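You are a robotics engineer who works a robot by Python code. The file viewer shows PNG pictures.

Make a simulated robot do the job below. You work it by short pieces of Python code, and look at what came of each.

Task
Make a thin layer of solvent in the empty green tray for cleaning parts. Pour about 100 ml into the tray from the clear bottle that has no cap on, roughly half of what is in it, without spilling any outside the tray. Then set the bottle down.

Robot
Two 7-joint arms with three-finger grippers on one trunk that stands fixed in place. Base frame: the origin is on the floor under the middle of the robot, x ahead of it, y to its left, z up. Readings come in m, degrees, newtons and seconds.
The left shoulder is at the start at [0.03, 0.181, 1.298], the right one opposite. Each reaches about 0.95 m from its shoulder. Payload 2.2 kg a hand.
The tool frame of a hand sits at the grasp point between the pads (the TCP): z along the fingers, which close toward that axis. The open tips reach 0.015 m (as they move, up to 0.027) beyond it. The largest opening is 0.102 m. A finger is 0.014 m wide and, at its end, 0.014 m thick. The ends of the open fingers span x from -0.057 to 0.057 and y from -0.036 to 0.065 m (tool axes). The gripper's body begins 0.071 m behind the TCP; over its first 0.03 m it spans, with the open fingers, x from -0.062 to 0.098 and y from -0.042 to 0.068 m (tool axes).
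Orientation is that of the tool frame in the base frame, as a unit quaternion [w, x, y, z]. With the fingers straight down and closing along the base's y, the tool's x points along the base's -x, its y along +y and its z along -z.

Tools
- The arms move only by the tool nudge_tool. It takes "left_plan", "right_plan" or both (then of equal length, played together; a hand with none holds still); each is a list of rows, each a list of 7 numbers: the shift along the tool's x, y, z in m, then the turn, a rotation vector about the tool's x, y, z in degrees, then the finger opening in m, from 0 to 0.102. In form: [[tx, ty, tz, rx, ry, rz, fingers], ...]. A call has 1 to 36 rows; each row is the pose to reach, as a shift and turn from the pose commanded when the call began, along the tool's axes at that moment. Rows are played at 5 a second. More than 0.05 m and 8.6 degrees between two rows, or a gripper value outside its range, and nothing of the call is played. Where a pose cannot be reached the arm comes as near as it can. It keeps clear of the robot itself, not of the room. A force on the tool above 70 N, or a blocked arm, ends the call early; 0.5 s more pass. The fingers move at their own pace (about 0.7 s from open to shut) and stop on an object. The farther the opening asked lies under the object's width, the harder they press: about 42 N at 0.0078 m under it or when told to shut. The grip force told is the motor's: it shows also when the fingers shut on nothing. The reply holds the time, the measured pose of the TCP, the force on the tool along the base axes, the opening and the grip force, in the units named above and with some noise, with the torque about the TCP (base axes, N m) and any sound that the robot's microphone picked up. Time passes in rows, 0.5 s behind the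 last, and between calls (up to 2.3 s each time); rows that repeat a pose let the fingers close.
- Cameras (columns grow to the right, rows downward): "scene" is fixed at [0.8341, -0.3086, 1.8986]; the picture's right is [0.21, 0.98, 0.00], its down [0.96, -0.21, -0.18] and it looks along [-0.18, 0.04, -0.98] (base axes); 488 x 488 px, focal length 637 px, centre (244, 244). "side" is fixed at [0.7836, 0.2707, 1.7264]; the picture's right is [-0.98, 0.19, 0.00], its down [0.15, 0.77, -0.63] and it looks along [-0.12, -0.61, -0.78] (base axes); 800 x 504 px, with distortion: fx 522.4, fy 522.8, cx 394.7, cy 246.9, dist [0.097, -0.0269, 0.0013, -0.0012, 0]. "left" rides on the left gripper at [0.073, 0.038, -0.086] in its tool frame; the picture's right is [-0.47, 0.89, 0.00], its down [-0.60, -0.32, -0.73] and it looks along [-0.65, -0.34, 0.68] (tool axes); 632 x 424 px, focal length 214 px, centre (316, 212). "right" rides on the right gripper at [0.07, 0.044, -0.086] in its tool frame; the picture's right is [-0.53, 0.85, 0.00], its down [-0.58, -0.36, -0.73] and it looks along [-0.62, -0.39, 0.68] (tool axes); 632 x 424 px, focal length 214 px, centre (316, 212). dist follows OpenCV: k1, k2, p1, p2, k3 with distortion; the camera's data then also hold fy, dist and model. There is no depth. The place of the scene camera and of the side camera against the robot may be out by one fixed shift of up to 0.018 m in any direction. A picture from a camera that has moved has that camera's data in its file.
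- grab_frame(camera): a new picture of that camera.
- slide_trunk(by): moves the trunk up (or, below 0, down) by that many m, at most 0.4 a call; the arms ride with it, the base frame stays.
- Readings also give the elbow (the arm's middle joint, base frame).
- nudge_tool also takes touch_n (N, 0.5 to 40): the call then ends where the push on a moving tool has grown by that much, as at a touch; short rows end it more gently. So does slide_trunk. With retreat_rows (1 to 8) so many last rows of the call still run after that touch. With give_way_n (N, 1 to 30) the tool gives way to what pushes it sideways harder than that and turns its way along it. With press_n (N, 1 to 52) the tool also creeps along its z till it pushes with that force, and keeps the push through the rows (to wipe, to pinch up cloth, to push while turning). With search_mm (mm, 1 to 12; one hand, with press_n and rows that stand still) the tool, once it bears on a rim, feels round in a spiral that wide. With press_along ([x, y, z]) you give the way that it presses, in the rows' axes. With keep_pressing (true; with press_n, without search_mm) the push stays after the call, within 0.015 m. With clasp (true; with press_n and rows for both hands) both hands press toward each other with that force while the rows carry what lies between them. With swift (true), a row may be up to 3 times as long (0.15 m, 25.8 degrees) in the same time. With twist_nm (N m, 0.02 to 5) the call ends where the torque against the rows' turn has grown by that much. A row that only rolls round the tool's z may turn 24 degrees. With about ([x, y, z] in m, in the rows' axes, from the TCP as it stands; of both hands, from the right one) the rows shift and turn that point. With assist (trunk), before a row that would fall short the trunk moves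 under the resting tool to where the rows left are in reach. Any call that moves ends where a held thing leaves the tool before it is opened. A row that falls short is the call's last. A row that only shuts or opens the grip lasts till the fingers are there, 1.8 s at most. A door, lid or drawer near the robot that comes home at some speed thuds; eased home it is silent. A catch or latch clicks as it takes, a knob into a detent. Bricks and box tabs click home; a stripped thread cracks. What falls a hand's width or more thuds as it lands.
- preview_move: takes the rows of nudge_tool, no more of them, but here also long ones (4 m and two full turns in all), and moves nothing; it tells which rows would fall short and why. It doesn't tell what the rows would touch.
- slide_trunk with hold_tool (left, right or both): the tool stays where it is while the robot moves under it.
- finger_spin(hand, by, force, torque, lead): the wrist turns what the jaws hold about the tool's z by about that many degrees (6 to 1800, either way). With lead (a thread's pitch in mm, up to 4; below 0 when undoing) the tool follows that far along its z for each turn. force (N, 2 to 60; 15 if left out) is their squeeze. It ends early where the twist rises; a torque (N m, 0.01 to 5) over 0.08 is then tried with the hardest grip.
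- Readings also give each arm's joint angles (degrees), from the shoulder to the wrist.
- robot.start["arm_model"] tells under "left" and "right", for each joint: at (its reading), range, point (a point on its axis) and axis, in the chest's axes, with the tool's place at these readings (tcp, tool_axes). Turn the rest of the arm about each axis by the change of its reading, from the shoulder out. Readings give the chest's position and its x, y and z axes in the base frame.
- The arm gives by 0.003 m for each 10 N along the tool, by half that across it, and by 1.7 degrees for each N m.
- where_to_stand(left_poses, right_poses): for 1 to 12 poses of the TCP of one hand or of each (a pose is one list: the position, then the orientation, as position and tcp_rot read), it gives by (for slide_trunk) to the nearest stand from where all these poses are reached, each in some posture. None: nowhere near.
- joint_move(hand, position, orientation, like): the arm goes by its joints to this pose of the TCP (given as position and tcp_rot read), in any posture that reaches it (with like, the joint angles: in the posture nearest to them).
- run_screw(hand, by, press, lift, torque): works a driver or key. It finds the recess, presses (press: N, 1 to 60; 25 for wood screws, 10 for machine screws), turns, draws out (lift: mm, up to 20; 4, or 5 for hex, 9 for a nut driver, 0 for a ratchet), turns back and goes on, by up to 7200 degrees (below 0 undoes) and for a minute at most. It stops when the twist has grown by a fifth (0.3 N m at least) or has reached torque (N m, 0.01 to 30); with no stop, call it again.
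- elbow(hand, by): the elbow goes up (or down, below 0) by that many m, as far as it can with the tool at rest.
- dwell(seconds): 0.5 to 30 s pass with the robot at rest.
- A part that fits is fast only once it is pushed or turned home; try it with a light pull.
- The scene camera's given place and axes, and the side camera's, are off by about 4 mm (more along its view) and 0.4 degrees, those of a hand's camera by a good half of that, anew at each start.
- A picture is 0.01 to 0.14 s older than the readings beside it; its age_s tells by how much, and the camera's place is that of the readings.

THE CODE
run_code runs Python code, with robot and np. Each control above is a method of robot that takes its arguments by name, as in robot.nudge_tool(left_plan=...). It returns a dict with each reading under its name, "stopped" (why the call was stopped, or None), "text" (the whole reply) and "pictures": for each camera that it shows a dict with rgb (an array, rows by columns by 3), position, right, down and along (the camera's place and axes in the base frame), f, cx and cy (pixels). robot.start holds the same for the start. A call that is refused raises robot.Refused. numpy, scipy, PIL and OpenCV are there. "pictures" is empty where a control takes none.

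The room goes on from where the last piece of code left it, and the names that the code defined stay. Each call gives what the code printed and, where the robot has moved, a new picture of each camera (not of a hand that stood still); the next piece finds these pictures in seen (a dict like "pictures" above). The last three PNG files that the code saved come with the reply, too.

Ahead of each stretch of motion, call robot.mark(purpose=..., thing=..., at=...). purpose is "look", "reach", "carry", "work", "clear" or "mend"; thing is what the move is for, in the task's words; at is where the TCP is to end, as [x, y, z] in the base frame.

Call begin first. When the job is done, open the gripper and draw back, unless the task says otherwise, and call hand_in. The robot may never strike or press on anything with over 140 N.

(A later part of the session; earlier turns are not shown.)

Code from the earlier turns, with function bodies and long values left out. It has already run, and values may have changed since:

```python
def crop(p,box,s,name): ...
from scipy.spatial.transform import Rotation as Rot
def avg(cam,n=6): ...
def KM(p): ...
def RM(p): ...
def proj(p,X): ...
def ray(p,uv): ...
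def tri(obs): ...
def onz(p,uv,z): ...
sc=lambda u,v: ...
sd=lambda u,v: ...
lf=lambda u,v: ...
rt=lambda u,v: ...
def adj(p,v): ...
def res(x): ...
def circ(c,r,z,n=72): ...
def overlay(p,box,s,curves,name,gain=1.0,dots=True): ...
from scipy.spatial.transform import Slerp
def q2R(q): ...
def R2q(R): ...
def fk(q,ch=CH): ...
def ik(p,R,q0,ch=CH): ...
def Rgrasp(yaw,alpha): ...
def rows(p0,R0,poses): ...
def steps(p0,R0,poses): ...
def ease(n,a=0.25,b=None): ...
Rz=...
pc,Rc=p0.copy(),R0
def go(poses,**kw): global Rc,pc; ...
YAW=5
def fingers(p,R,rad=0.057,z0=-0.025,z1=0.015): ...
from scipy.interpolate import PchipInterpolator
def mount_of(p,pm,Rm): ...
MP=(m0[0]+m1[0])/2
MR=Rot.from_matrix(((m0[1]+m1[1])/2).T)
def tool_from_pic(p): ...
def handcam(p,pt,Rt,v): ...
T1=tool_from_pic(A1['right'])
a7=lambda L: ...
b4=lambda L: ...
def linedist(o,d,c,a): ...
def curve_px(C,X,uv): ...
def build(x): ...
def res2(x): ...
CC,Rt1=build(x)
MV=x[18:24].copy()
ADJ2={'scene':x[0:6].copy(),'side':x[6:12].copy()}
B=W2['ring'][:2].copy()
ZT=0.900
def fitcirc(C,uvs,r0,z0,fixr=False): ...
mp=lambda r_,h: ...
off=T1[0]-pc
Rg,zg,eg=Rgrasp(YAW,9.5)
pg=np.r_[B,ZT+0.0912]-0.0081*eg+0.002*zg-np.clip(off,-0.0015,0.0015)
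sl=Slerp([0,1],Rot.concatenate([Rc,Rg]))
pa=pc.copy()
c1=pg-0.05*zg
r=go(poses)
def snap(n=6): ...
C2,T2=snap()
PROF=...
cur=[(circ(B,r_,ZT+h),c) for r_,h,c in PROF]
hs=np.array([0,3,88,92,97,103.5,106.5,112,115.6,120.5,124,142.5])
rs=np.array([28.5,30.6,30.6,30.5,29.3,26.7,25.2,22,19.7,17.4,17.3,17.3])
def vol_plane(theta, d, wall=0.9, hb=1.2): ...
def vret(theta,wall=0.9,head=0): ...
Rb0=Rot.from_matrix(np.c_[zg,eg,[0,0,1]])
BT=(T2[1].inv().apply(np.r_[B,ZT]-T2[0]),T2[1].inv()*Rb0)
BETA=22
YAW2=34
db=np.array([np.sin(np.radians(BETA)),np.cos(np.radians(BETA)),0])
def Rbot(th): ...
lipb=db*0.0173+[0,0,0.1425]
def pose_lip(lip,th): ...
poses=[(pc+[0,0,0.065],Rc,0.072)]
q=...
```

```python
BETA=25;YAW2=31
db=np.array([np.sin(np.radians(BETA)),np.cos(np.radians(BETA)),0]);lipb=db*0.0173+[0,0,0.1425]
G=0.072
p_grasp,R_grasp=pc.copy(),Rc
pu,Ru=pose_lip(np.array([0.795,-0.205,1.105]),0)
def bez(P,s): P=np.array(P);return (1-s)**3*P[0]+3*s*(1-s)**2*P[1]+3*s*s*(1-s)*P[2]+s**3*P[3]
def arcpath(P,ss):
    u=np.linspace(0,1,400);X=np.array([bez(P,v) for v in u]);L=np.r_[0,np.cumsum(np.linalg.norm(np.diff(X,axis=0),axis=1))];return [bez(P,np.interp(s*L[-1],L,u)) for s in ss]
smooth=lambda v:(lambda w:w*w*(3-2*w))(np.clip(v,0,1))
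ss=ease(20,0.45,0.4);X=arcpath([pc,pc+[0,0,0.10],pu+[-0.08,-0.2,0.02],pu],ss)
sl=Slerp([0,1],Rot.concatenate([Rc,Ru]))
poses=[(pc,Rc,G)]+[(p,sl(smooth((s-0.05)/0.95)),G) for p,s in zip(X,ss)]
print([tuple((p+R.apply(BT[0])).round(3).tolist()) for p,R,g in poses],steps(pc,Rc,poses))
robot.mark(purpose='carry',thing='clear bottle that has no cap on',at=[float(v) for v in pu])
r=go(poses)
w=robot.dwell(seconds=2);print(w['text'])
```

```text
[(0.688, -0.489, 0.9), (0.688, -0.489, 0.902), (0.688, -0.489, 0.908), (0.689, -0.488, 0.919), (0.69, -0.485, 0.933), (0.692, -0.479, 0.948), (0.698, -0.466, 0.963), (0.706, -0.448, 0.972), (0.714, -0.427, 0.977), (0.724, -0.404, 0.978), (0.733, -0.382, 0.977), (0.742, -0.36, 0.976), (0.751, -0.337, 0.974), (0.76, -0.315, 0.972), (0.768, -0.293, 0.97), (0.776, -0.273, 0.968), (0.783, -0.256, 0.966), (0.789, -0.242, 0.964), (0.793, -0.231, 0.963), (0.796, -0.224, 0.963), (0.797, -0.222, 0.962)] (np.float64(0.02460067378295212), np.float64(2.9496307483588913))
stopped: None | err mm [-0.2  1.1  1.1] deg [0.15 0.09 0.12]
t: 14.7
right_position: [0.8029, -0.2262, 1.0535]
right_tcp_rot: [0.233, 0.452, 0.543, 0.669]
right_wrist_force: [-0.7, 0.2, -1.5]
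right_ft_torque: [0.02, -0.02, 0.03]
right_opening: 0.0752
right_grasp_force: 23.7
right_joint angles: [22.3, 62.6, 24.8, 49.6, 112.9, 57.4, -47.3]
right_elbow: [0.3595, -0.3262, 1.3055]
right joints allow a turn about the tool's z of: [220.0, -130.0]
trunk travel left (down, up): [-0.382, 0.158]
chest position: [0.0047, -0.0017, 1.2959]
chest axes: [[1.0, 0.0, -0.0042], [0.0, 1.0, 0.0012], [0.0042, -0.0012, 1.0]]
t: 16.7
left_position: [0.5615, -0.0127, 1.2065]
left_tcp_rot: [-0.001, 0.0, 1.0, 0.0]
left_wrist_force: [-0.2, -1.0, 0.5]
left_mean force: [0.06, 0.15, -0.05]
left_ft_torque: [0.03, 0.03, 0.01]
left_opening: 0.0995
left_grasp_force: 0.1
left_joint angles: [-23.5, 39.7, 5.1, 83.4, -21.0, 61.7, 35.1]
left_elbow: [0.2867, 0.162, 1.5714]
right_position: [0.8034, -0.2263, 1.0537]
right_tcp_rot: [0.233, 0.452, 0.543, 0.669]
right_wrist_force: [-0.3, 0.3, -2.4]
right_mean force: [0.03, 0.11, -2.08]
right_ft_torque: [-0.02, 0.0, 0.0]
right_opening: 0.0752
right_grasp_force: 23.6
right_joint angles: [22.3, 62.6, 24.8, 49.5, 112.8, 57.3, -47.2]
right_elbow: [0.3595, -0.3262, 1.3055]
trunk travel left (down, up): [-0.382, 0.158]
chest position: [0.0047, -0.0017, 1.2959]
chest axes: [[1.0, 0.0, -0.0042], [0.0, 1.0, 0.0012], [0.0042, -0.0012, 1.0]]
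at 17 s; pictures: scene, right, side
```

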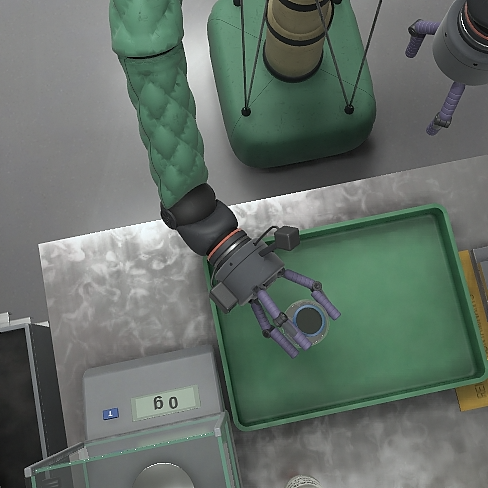

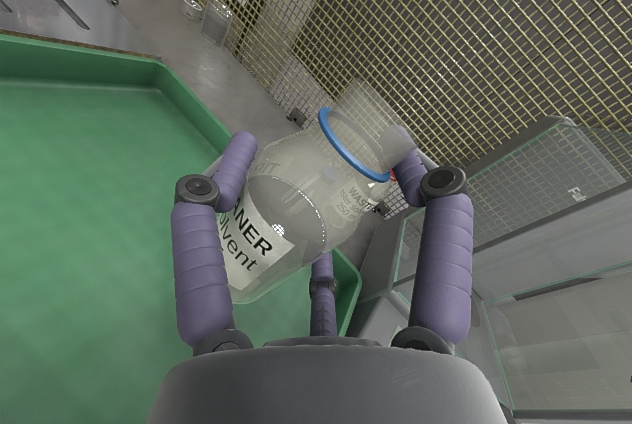

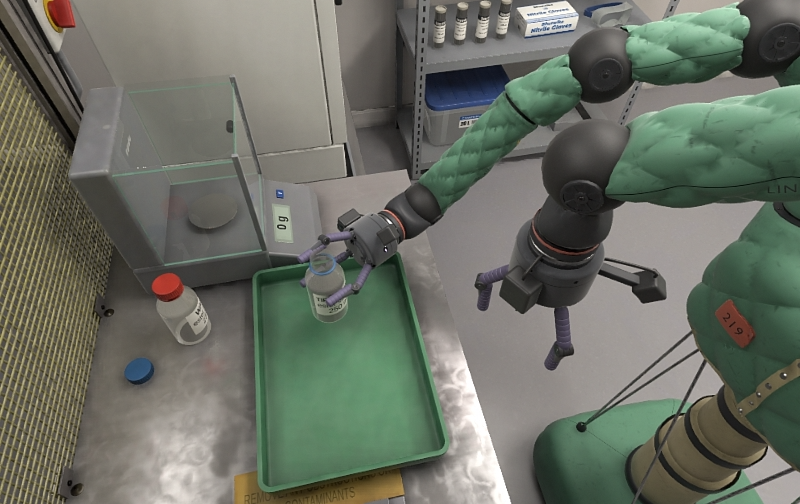

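```python
C3,T3=snap()
def bcirc(T,r_,h,bt=None,n=72):
    bt=BT if bt is None else bt
    return T[0]+T[1].apply(bt[0]+bt[1].apply(circ([0,0],r_,h,n)))
overlay(C3['right'],(200,70,430,320),5,[(bcirc(T3,r_,h),c) for r_,h,c in PROF],'a.png',1.6)
overlay(C3['right'],(200,70,430,320),5,[],'b.png',1.6)
overlay(C2['right'],(200,70,430,320),5,[],'c.png',1.6)
```

```text
at 17 s; pictures: a.png, b.png, c.png
```

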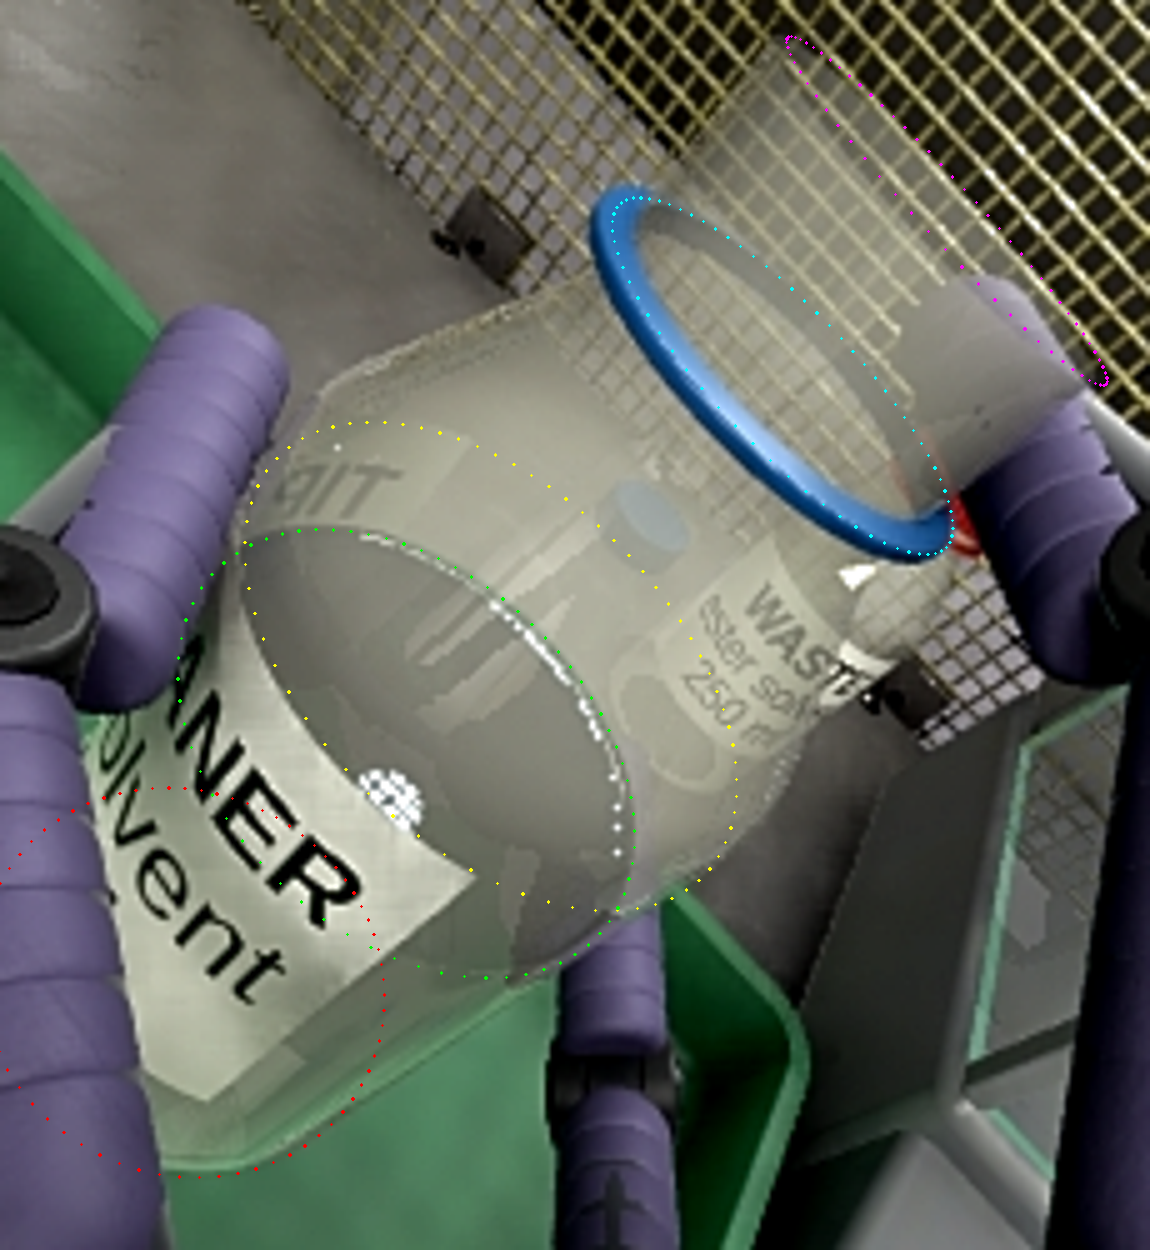

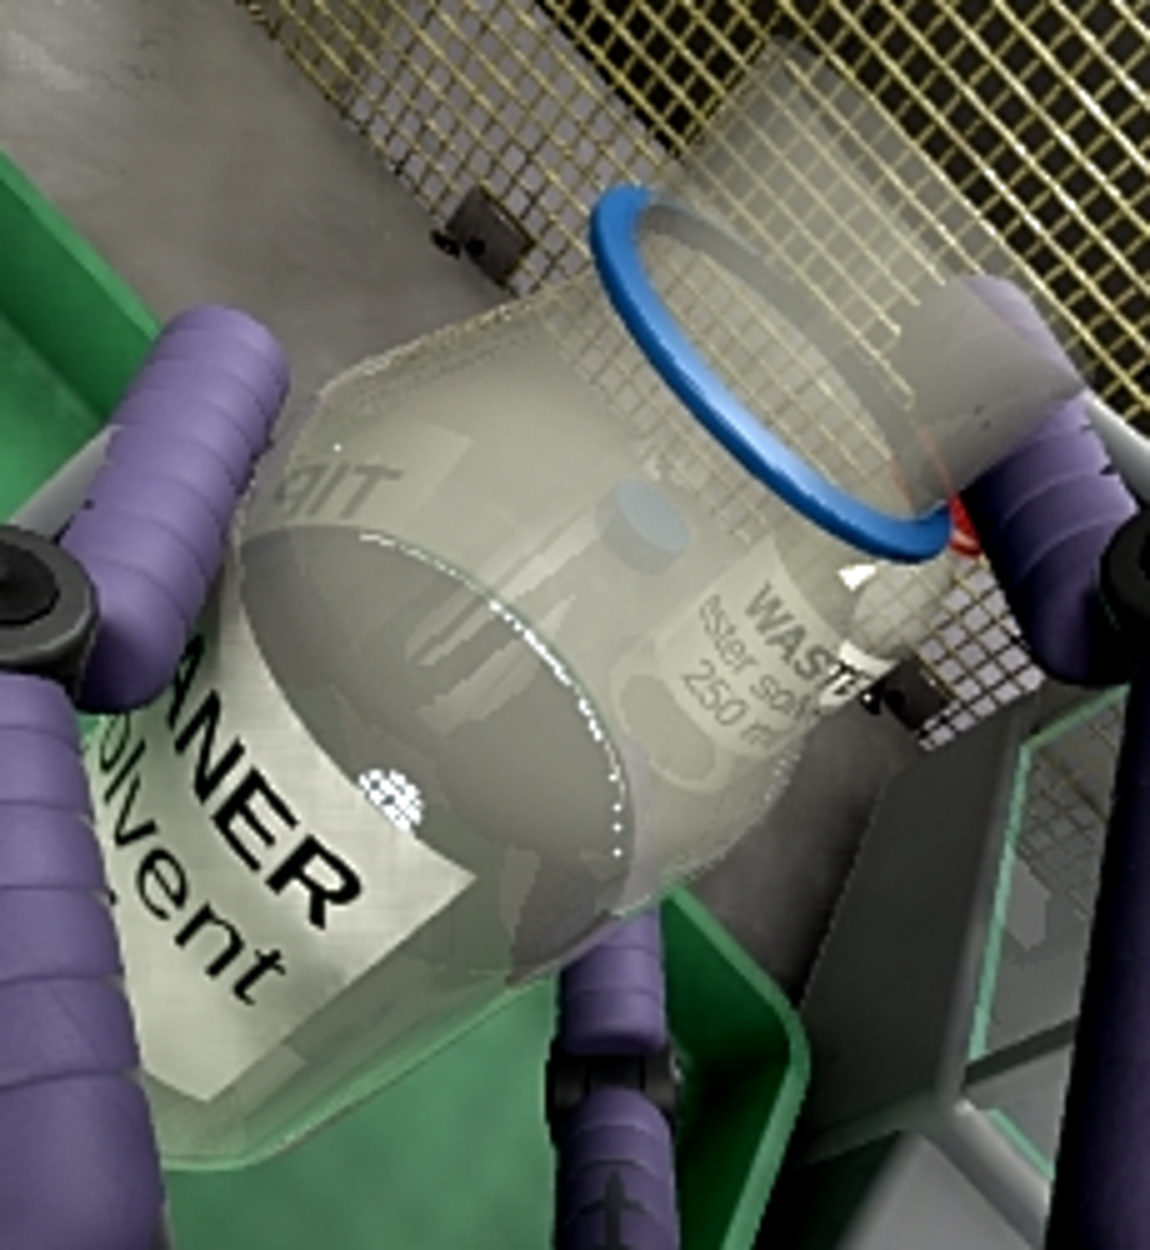

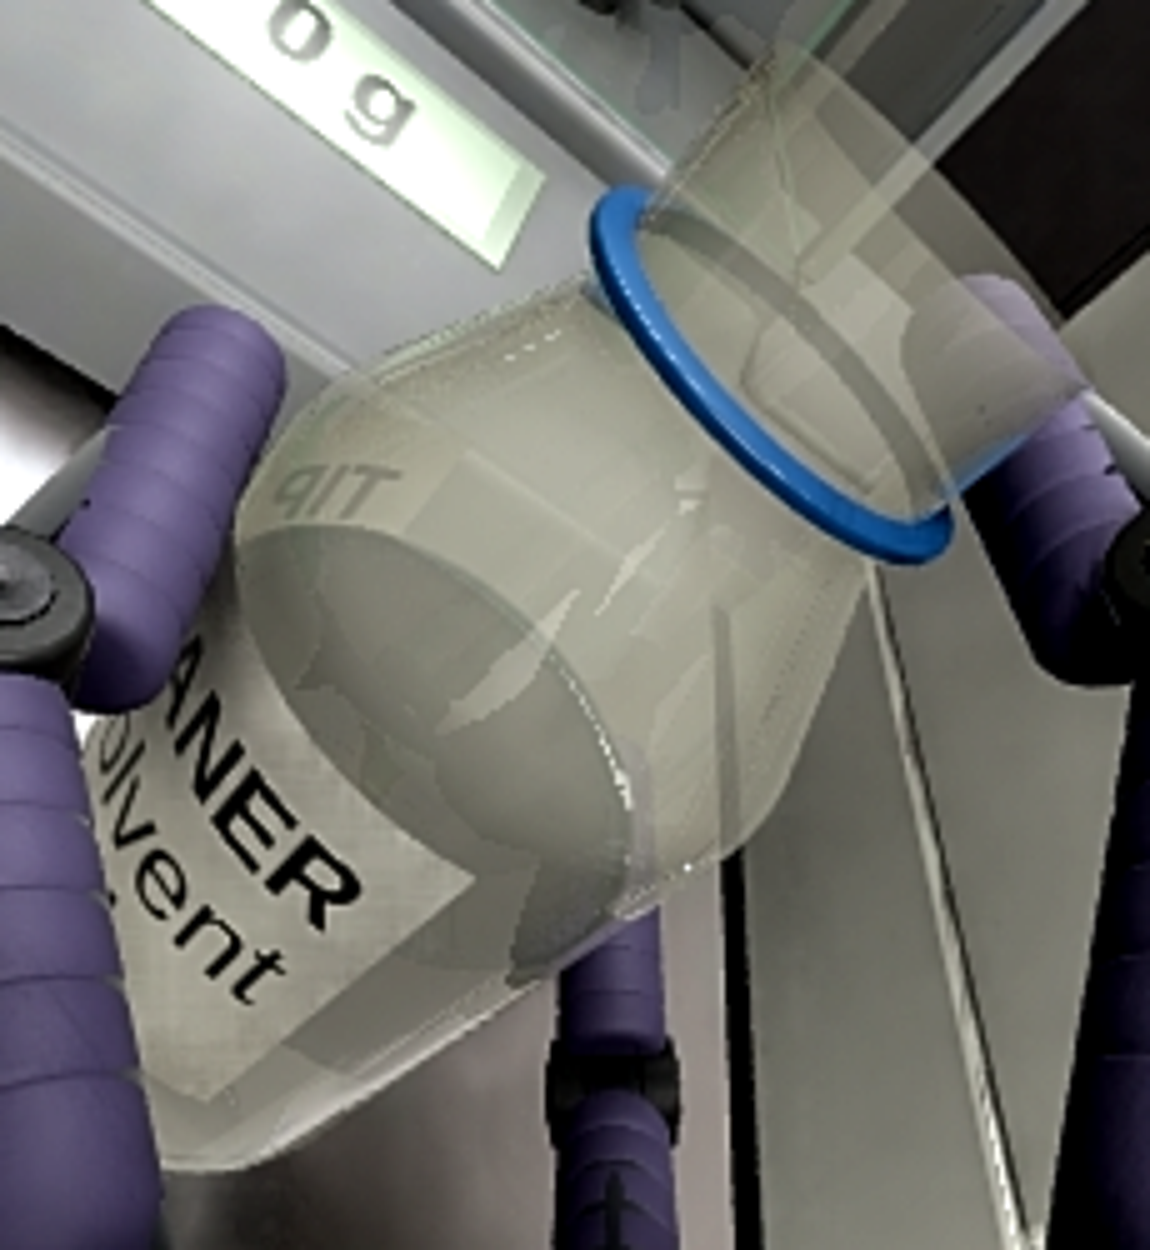

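```python
lipz=PchipInterpolator([0,20,40,60,72,80,86,92],[1.105,1.083,1.050,1.009,0.982,0.971,0.968,0.967])
def lip_at(th): return np.array([0.795,-0.205+0.055*np.sin(np.pi/2*min(th,74)/74),float(lipz(th))])
def pose_th(th): p,R=pose_lip(lip_at(th),th);return p,R,G
cambox=np.array([MP+MR.apply([a,b,c]) for a in(-.017,.017) for b in(-.017,.017) for c in(0,-.038)])
bodyp=np.vstack([circ([0,0],0.043,z,36) for z in(-0.071,-0.10,-0.125,-0.16,-0.23)])
fing=np.vstack([circ(0.046*np.array([np.cos(a),np.sin(a)]),0.008,0.022,12) for a in np.radians([90,210,330])]+[circ(0.056*np.array([np.cos(a),np.sin(a)]),0.011,-0.03,12) for a in np.radians([90,210,330])])
for th in (0,20,40,50,60,66,72,76,80,86,90):
    p,R,_=pose_th(th);bb=bcirc((p,R),0.0306,0)
    cb=p+R.apply(cambox);i=cb[:,2].argmin()
    print(th,p.round(3),'bottle zmin',bb[:,2].min().round(3),'ymin',bb[:,1].min().round(3),'cam',cb[i].round(3),cb[:,0].min().round(3),'body',(p+R.apply(bodyp))[:,2].min().round(3),'fing',(p+R.apply(fing))[:,2].min().round(3))
print(robot.preview_move(right_plan=rows(pc,Rc,[pose_th(t) for t in range(8,92,8)]))['text'])
```

```text
0 [ 0.803 -0.227  1.052] bottle zmin 0.962 ymin -0.253 cam [ 0.691 -0.23   1.098] 0.66 body 1.009 fing 0.998
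20 [ 0.805 -0.221  1.041] bottle zmin 0.945 ymin -0.276 cam [ 0.691 -0.208  1.081] 0.659 body 1.009 fing 1.005
40 [ 0.806 -0.214  1.025] bottle zmin 0.932 ymin -0.292 cam [ 0.704 -0.158  1.052] 0.659 body 1.002 fing 0.979
50 [ 0.806 -0.211  1.014] bottle zmin 0.929 ymin -0.296 cam [ 0.704 -0.152  1.03 ] 0.658 body 0.996 fing 0.963
60 [ 0.807 -0.209  1.003] bottle zmin 0.926 ymin -0.299 cam [ 0.704 -0.147  1.006] 0.658 body 0.988 fing 0.948
66 [ 0.807 -0.207  0.994] bottle zmin 0.925 ymin -0.3 cam [ 0.704 -0.146  0.991] 0.658 body 0.982 fing 0.938
72 [ 0.807 -0.206  0.988] bottle zmin 0.925 ymin -0.3 cam [ 0.704 -0.146  0.976] 0.658 body 0.977 fing 0.93
76 [ 0.807 -0.206  0.985] bottle zmin 0.928 ymin -0.3 cam [ 0.704 -0.146  0.969] 0.658 body 0.975 fing 0.927
80 [ 0.807 -0.205  0.985] bottle zmin 0.933 ymin -0.299 cam [ 0.672 -0.127  0.963] 0.657 body 0.975 fing 0.926
86 [ 0.806 -0.203  0.987] bottle zmin 0.945 ymin -0.296 cam [ 0.672 -0.128  0.956] 0.657 body 0.978 fing 0.929
90 [ 0.806 -0.202  0.99 ] bottle zmin 0.954 ymin -0.295 cam [ 0.672 -0.129  0.953] 0.657 body 0.981 fing 0.933
every row is in reach
at 17 s; pictures: scene, side
```

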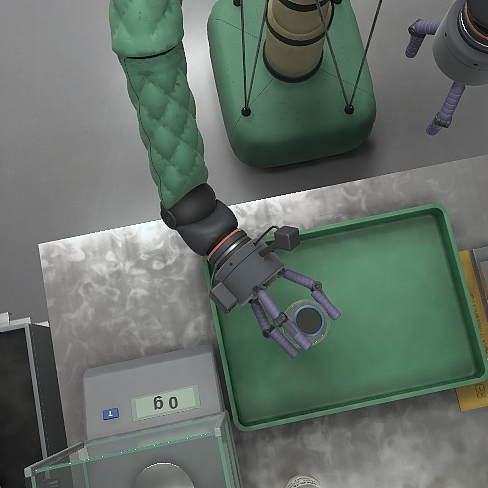

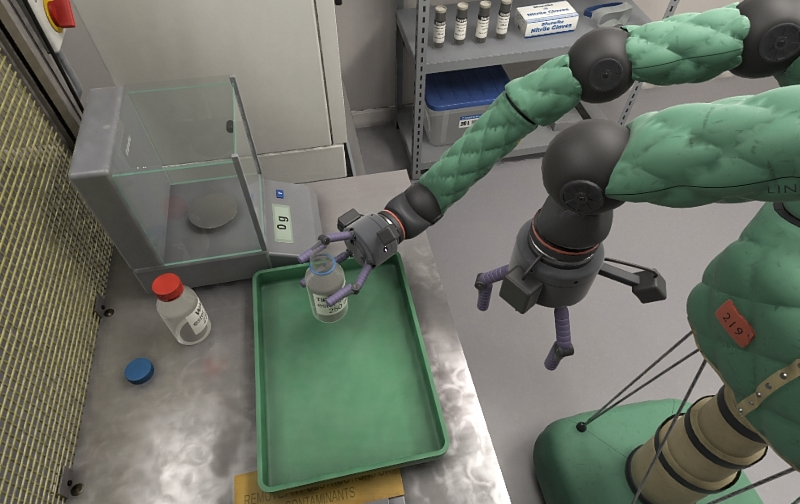

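```python
TH=73
poses=[pose_th(TH*s) for s in ease(22,0.25,0.7)]
print(steps(pc,Rc,poses))
robot.mark(purpose='work',thing='pour solvent from the clear bottle into the green tray',at=[float(v) for v in pose_th(86)[0]])
r=go(poses)
def tilt_of(T): return np.degrees(np.arccos((T[1]*BT[1]).apply([0,0,1])[2]))
from scipy.optimize import brentq
def liq_outline(T,V,wall=0.9):
    Rb=T[1]*BT[1];o=T[0]+T[1].apply(BT[0]);up=Rb.inv().apply([0,0,1]);th=np.arccos(up[2]);u=-np.r_[up[:2],0]/np.hypot(*up[:2]);v=np.cross([0,0,1],u)
    d=brentq(lambda d:vol_plane(np.degrees(th),d)-V,-40,150)
    h=np.linspace(1.2,142.5,160);r_=np.interp(h,hs,rs)-wall;uu=(h*np.cos(th)-d)/np.sin(th);m=abs(uu)<r_;vv=np.sqrt(r_[m]**2-uu[m]**2)
    P=np.vstack([uu[m,None]*u+sg_*vv[:,None]*v+h[m,None]*np.array([0,0,1]) for sg_ in(1,-1)])/1000
    return o+Rb.apply(P)
C4,T4=snap(4);print('tilt',tilt_of(T4))
overlay(C4['right'],(170,40,450,320),4,[(liq_outline(T4,187),'red')],'a.png',1.6)
overlay(C4['side'],(270,240,430,400),6,[(liq_outline(T4,187),'red')],'b.png',1.3)
overlay(C4['scene'],(230,250,400,380),6,[],'c.png',1.3)
```

```text
(np.float64(0.004973109245342438), np.float64(5.0618971456983735))
stopped: None | err mm [-0.6  2.   1.5] deg [ 0.05 -0.32  0.3 ]
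t: 21.5
right_position: [0.8061, -0.2042, 0.9885]
right_tcp_rot: [0.491, 0.18, 0.816, 0.246]
right_wrist_force: [-0.2, -0.1, -2.0]
right_ft_torque: [0.09, 0.02, -0.01]
right_opening: 0.0752
right_grasp_force: 23.7
right_joint angles: [14.1, 50.8, 47.2, 39.6, 138.1, 25.8, -132.8]
right_elbow: [0.3451, -0.2754, 1.3233]
right joints allow a turn about the tool's z of: [310.0, -70.0]
trunk travel left (down, up): [-0.382, 0.158]
chest position: [0.0047, -0.0013, 1.2956]
chest axes: [[1.0, 0.0, -0.0042], [0.0, 1.0, 0.0009], [0.0042, -0.0009, 1.0]]
tilt 73.04805211330432
at 22 s; pictures: scene, right, side, a.png, b.png, c.png
```

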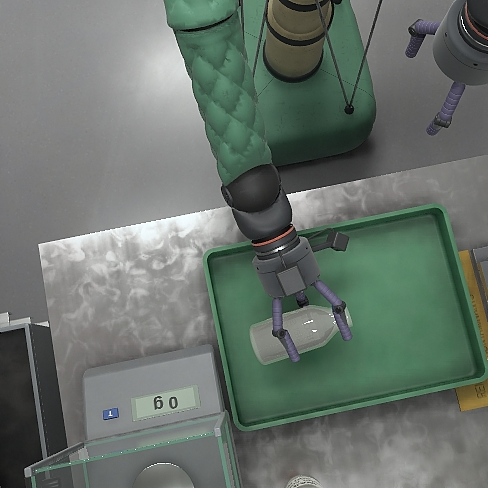

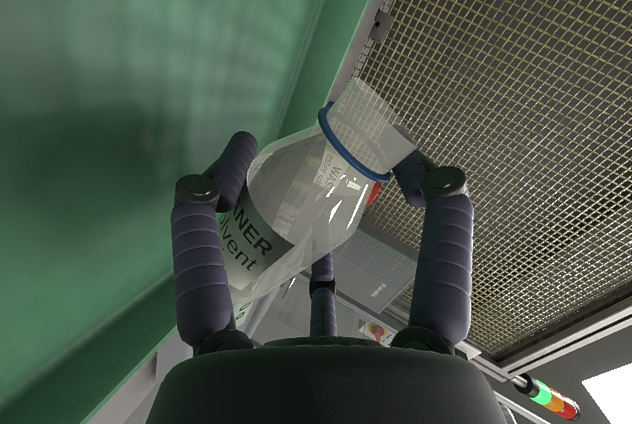

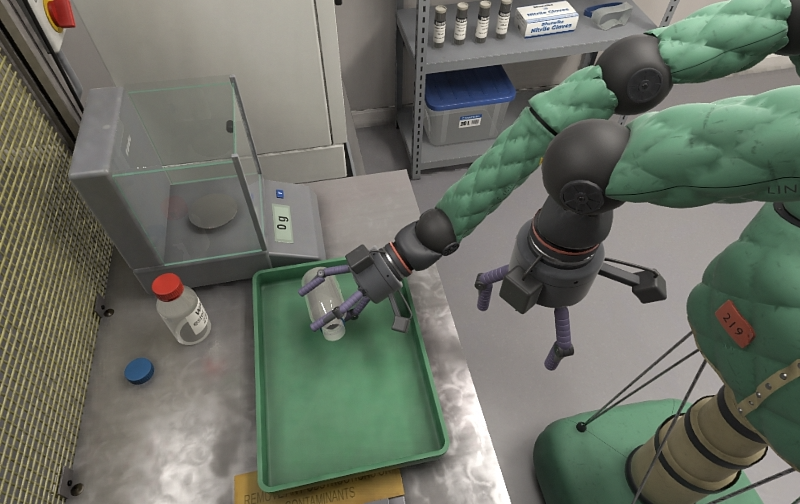

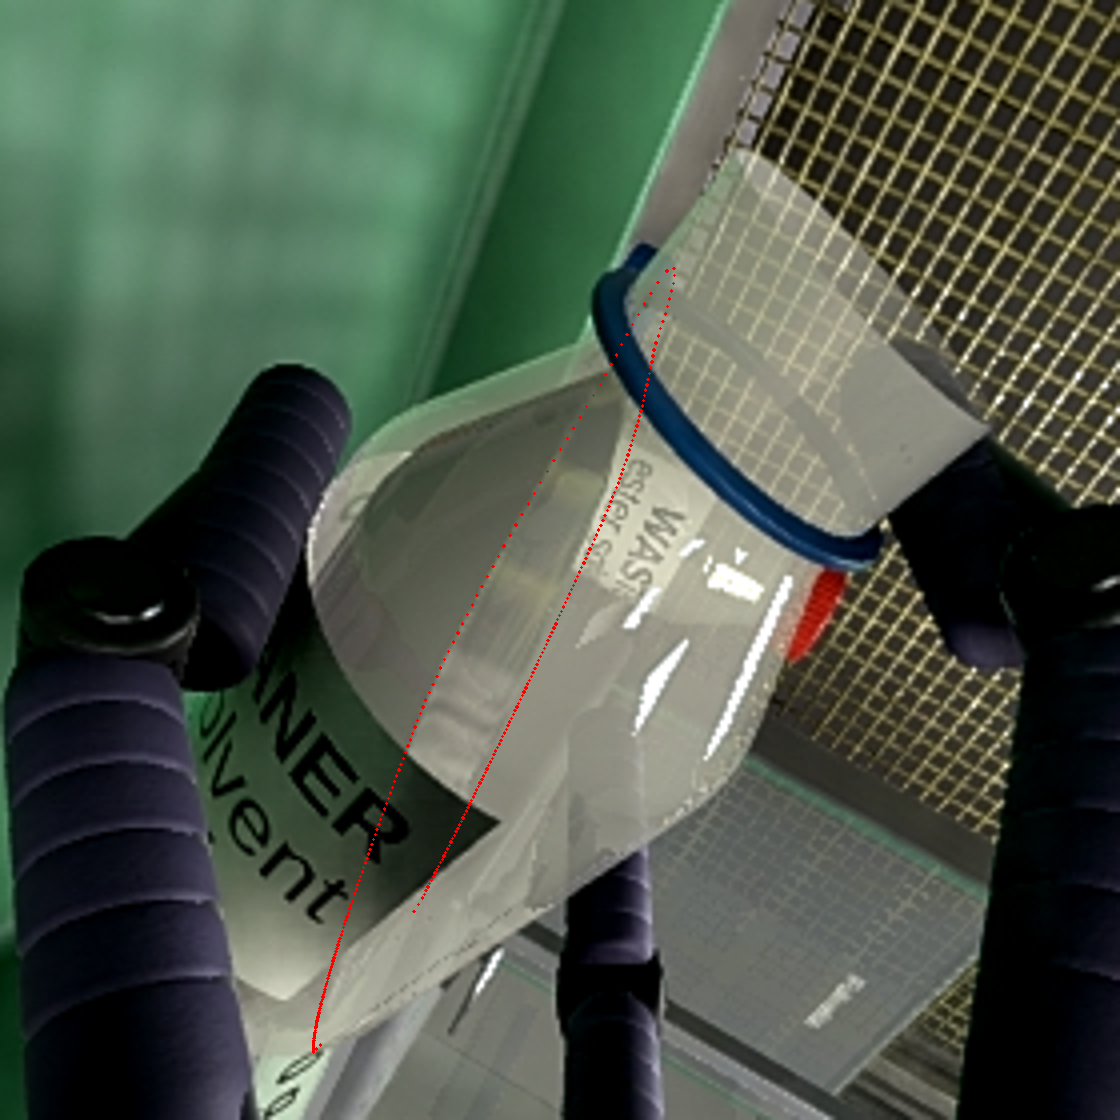

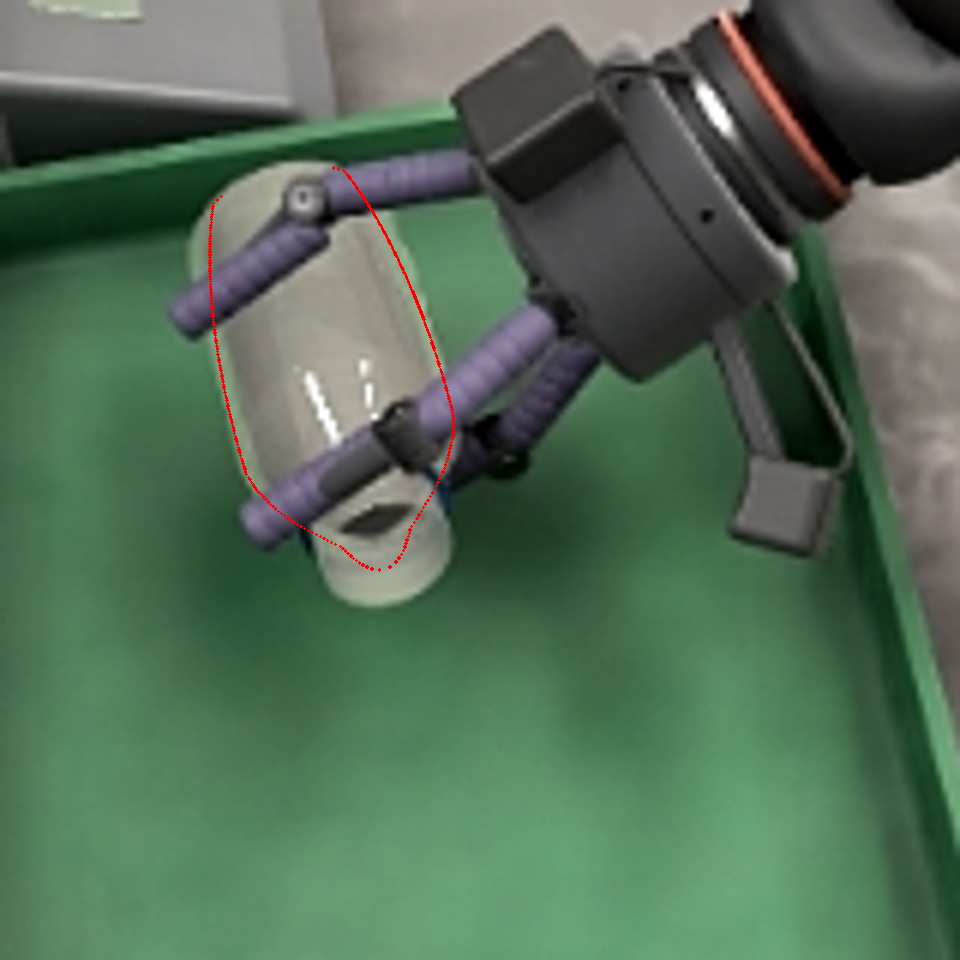

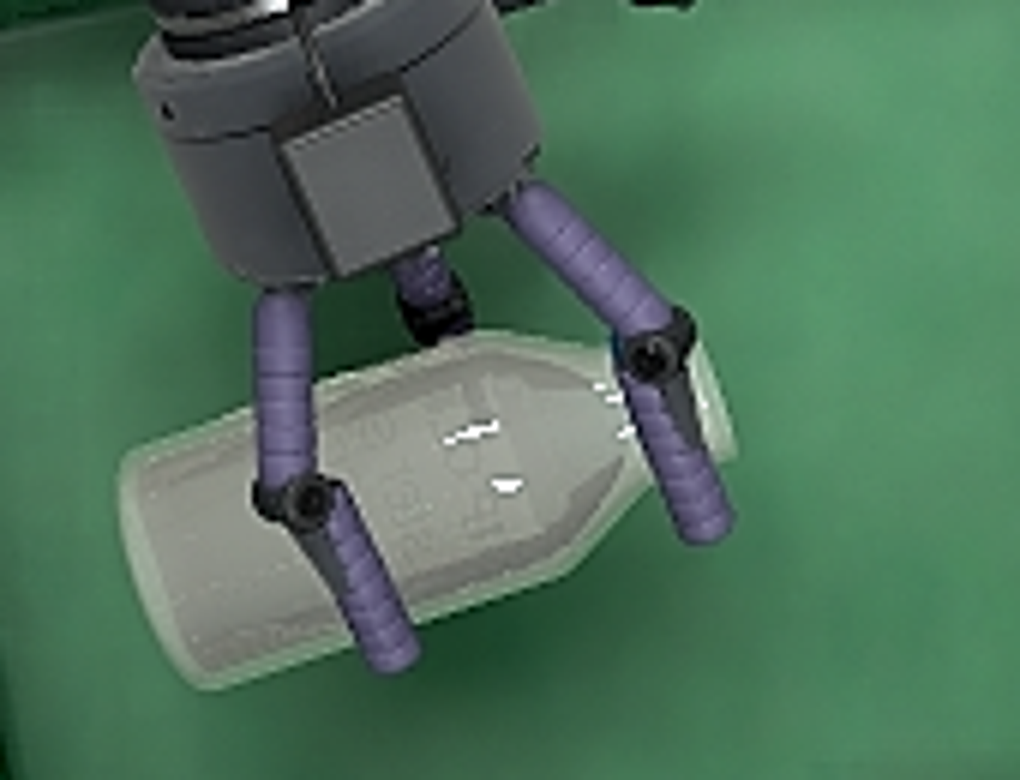

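```python
w1=robot.dwell(seconds=3);print('before',w1['right_mean force'],w1['left_mean force'],w1['right_ft_torque'])
poses=[pose_th(73+9*s) for s in ease(18,0.1,0.3)];TH=82
r=go(poses)
C5,T5=snap(3);print('tilt',tilt_of(T5))
overlay(C5['right'],(130,0,450,320),4,[(liq_outline(T5,vret(tilt_of(T5))),'red')],'a.png',1.6)
overlay(C5['side'],(240,240,460,500),4,[],'b.png',1.3)
```

```text
before [-0.11, 0.05, -2.15] [0.02, -0.06, -0.06] [0.06, 0.02, 0.05]
stopped: None | err mm [-0.7  2.3  1.4] deg [ 0.05 -0.17  0.11]
t: 29.3
right_position: [0.8058, -0.2021, 0.9866]
right_tcp_rot: [0.51, 0.141, 0.829, 0.182]
right_wrist_force: [0.2, 0.1, -1.2]
right_ft_torque: [0.07, 0.01, 0.01]
right_opening: 0.0752
right_grasp_force: 23.2
right_joint angles: [12.6, 49.0, 52.4, 35.9, 149.7, 23.7, -150.6]
right_elbow: [0.3388, -0.2652, 1.3186]
right joints allow a turn about the tool's z of: [330.0, -50.0]
trunk travel left (down, up): [-0.382, 0.158]
chest position: [0.0047, -0.0012, 1.2954]
chest axes: [[1.0, 0.0, -0.0041], [0.0, 1.0, 0.0009], [0.0041, -0.0009, 1.0]]
tilt 81.94858893816149
at 30 s; pictures: scene, right, side, a.png, b.png
```

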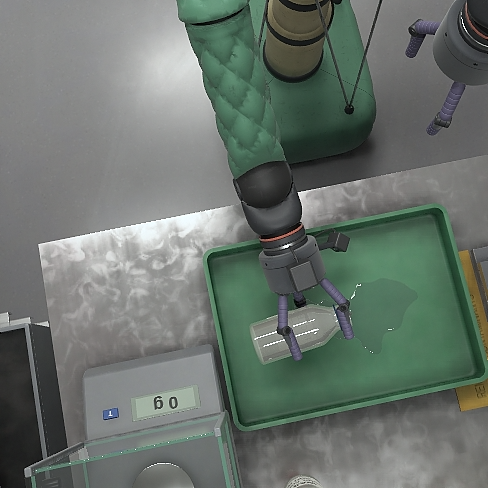

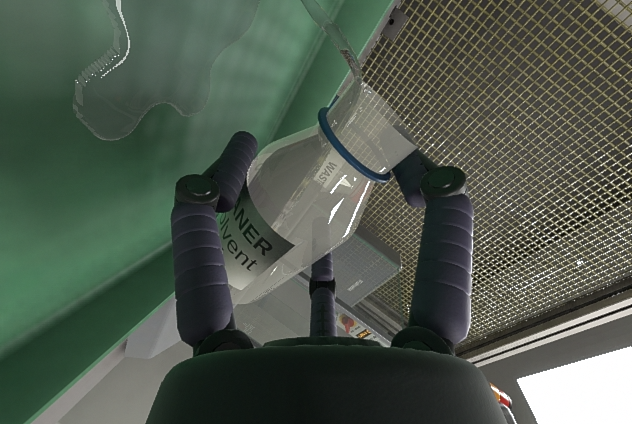

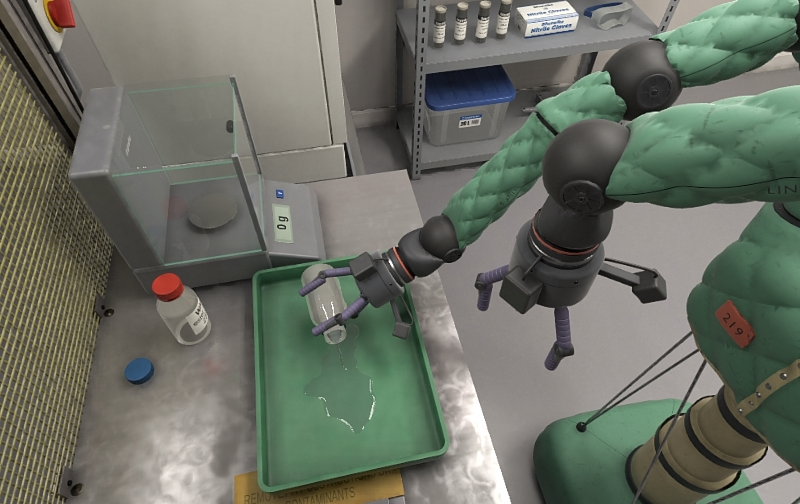

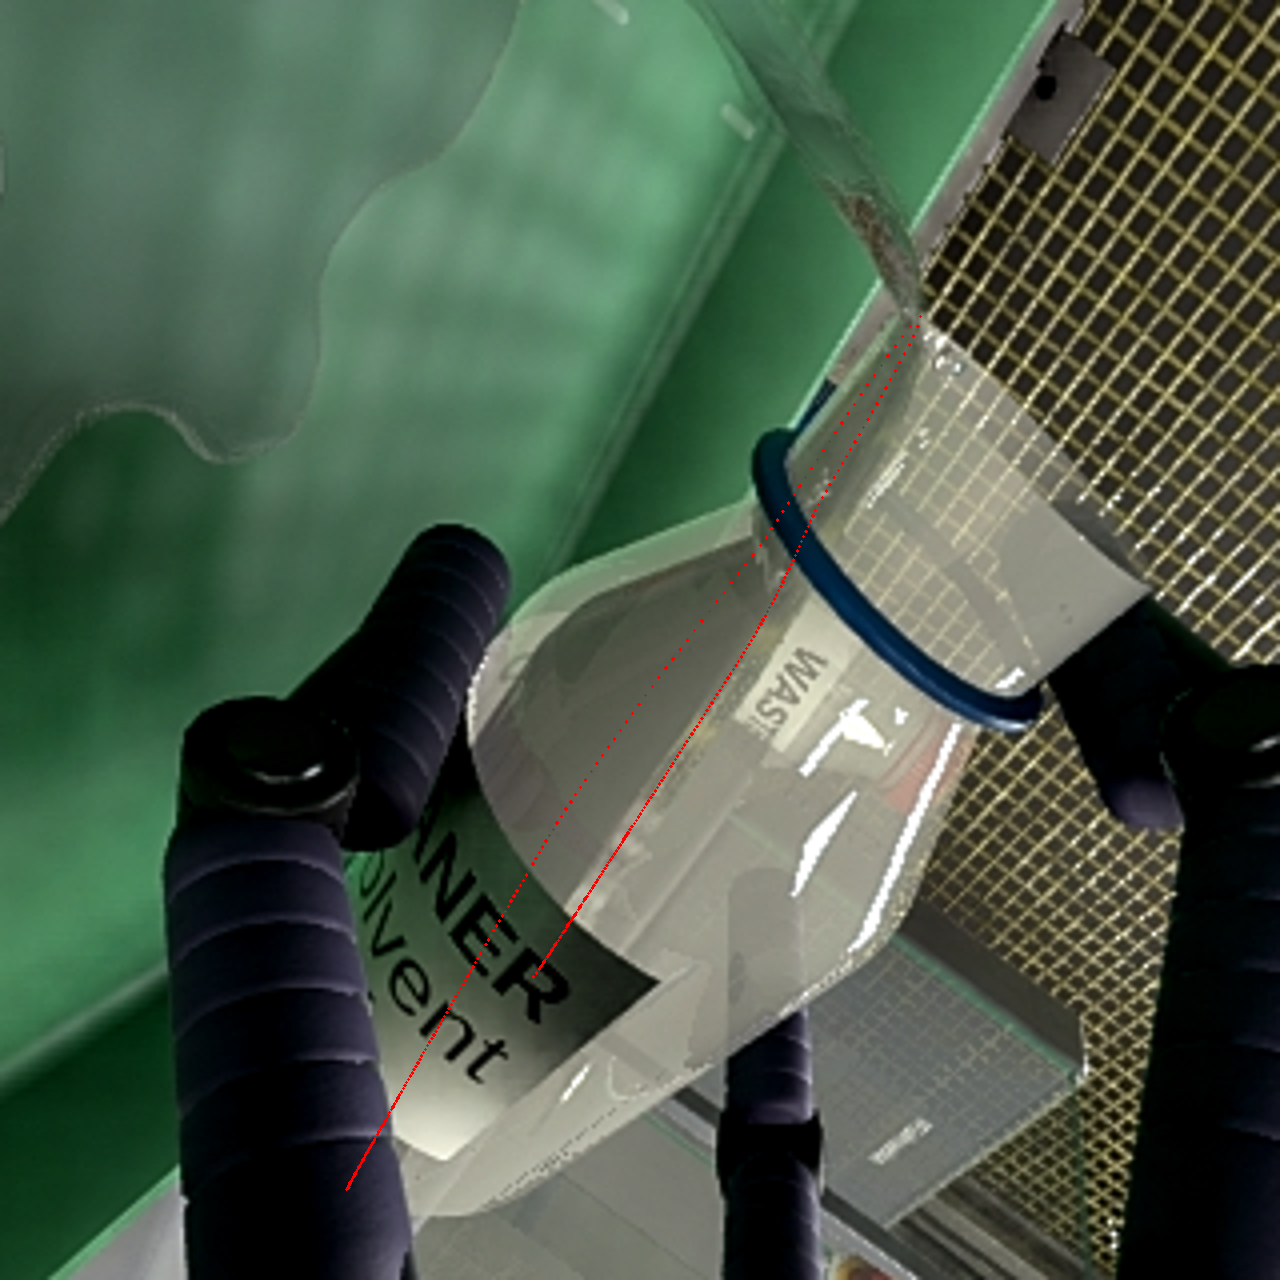

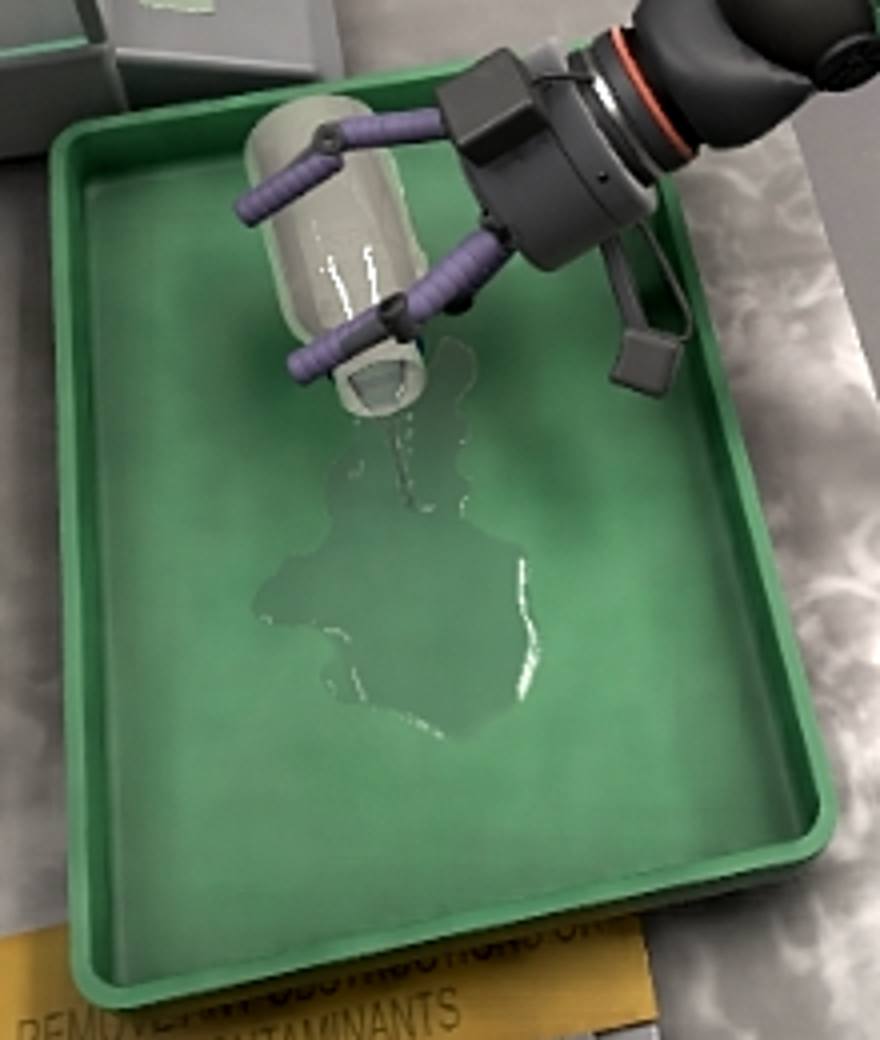

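```python
w2=robot.dwell(seconds=4);print(w2['t'],w2['right_mean force'],w2['left_mean force'],w2['right_ft_torque'])
C6,T6=snap(3);print('tilt',tilt_of(T6),vret(tilt_of(T6)))
overlay(C6['right'],(220,40,420,310),5,[(liq_outline(T6,V)[::2],c) for V,c in((122,'red'),(142,'cyan'))],'a.png',2.2)
overlay(C6['right'],(220,40,420,310),5,[],'b.png',2.2)
overlay(C4['right'],(220,40,420,310),5,[(liq_outline(T4,187)[::4],'red')],'c.png',2.2)
```

```text
35.9 [0.0, 0.03, -1.64] [0.08, 0.02, 0.03] [0.06, 0.0, 0.03]
tilt 81.95588549025618 122.63110037279124
at 36 s; pictures: scene, side, a.png, b.png, c.png
```

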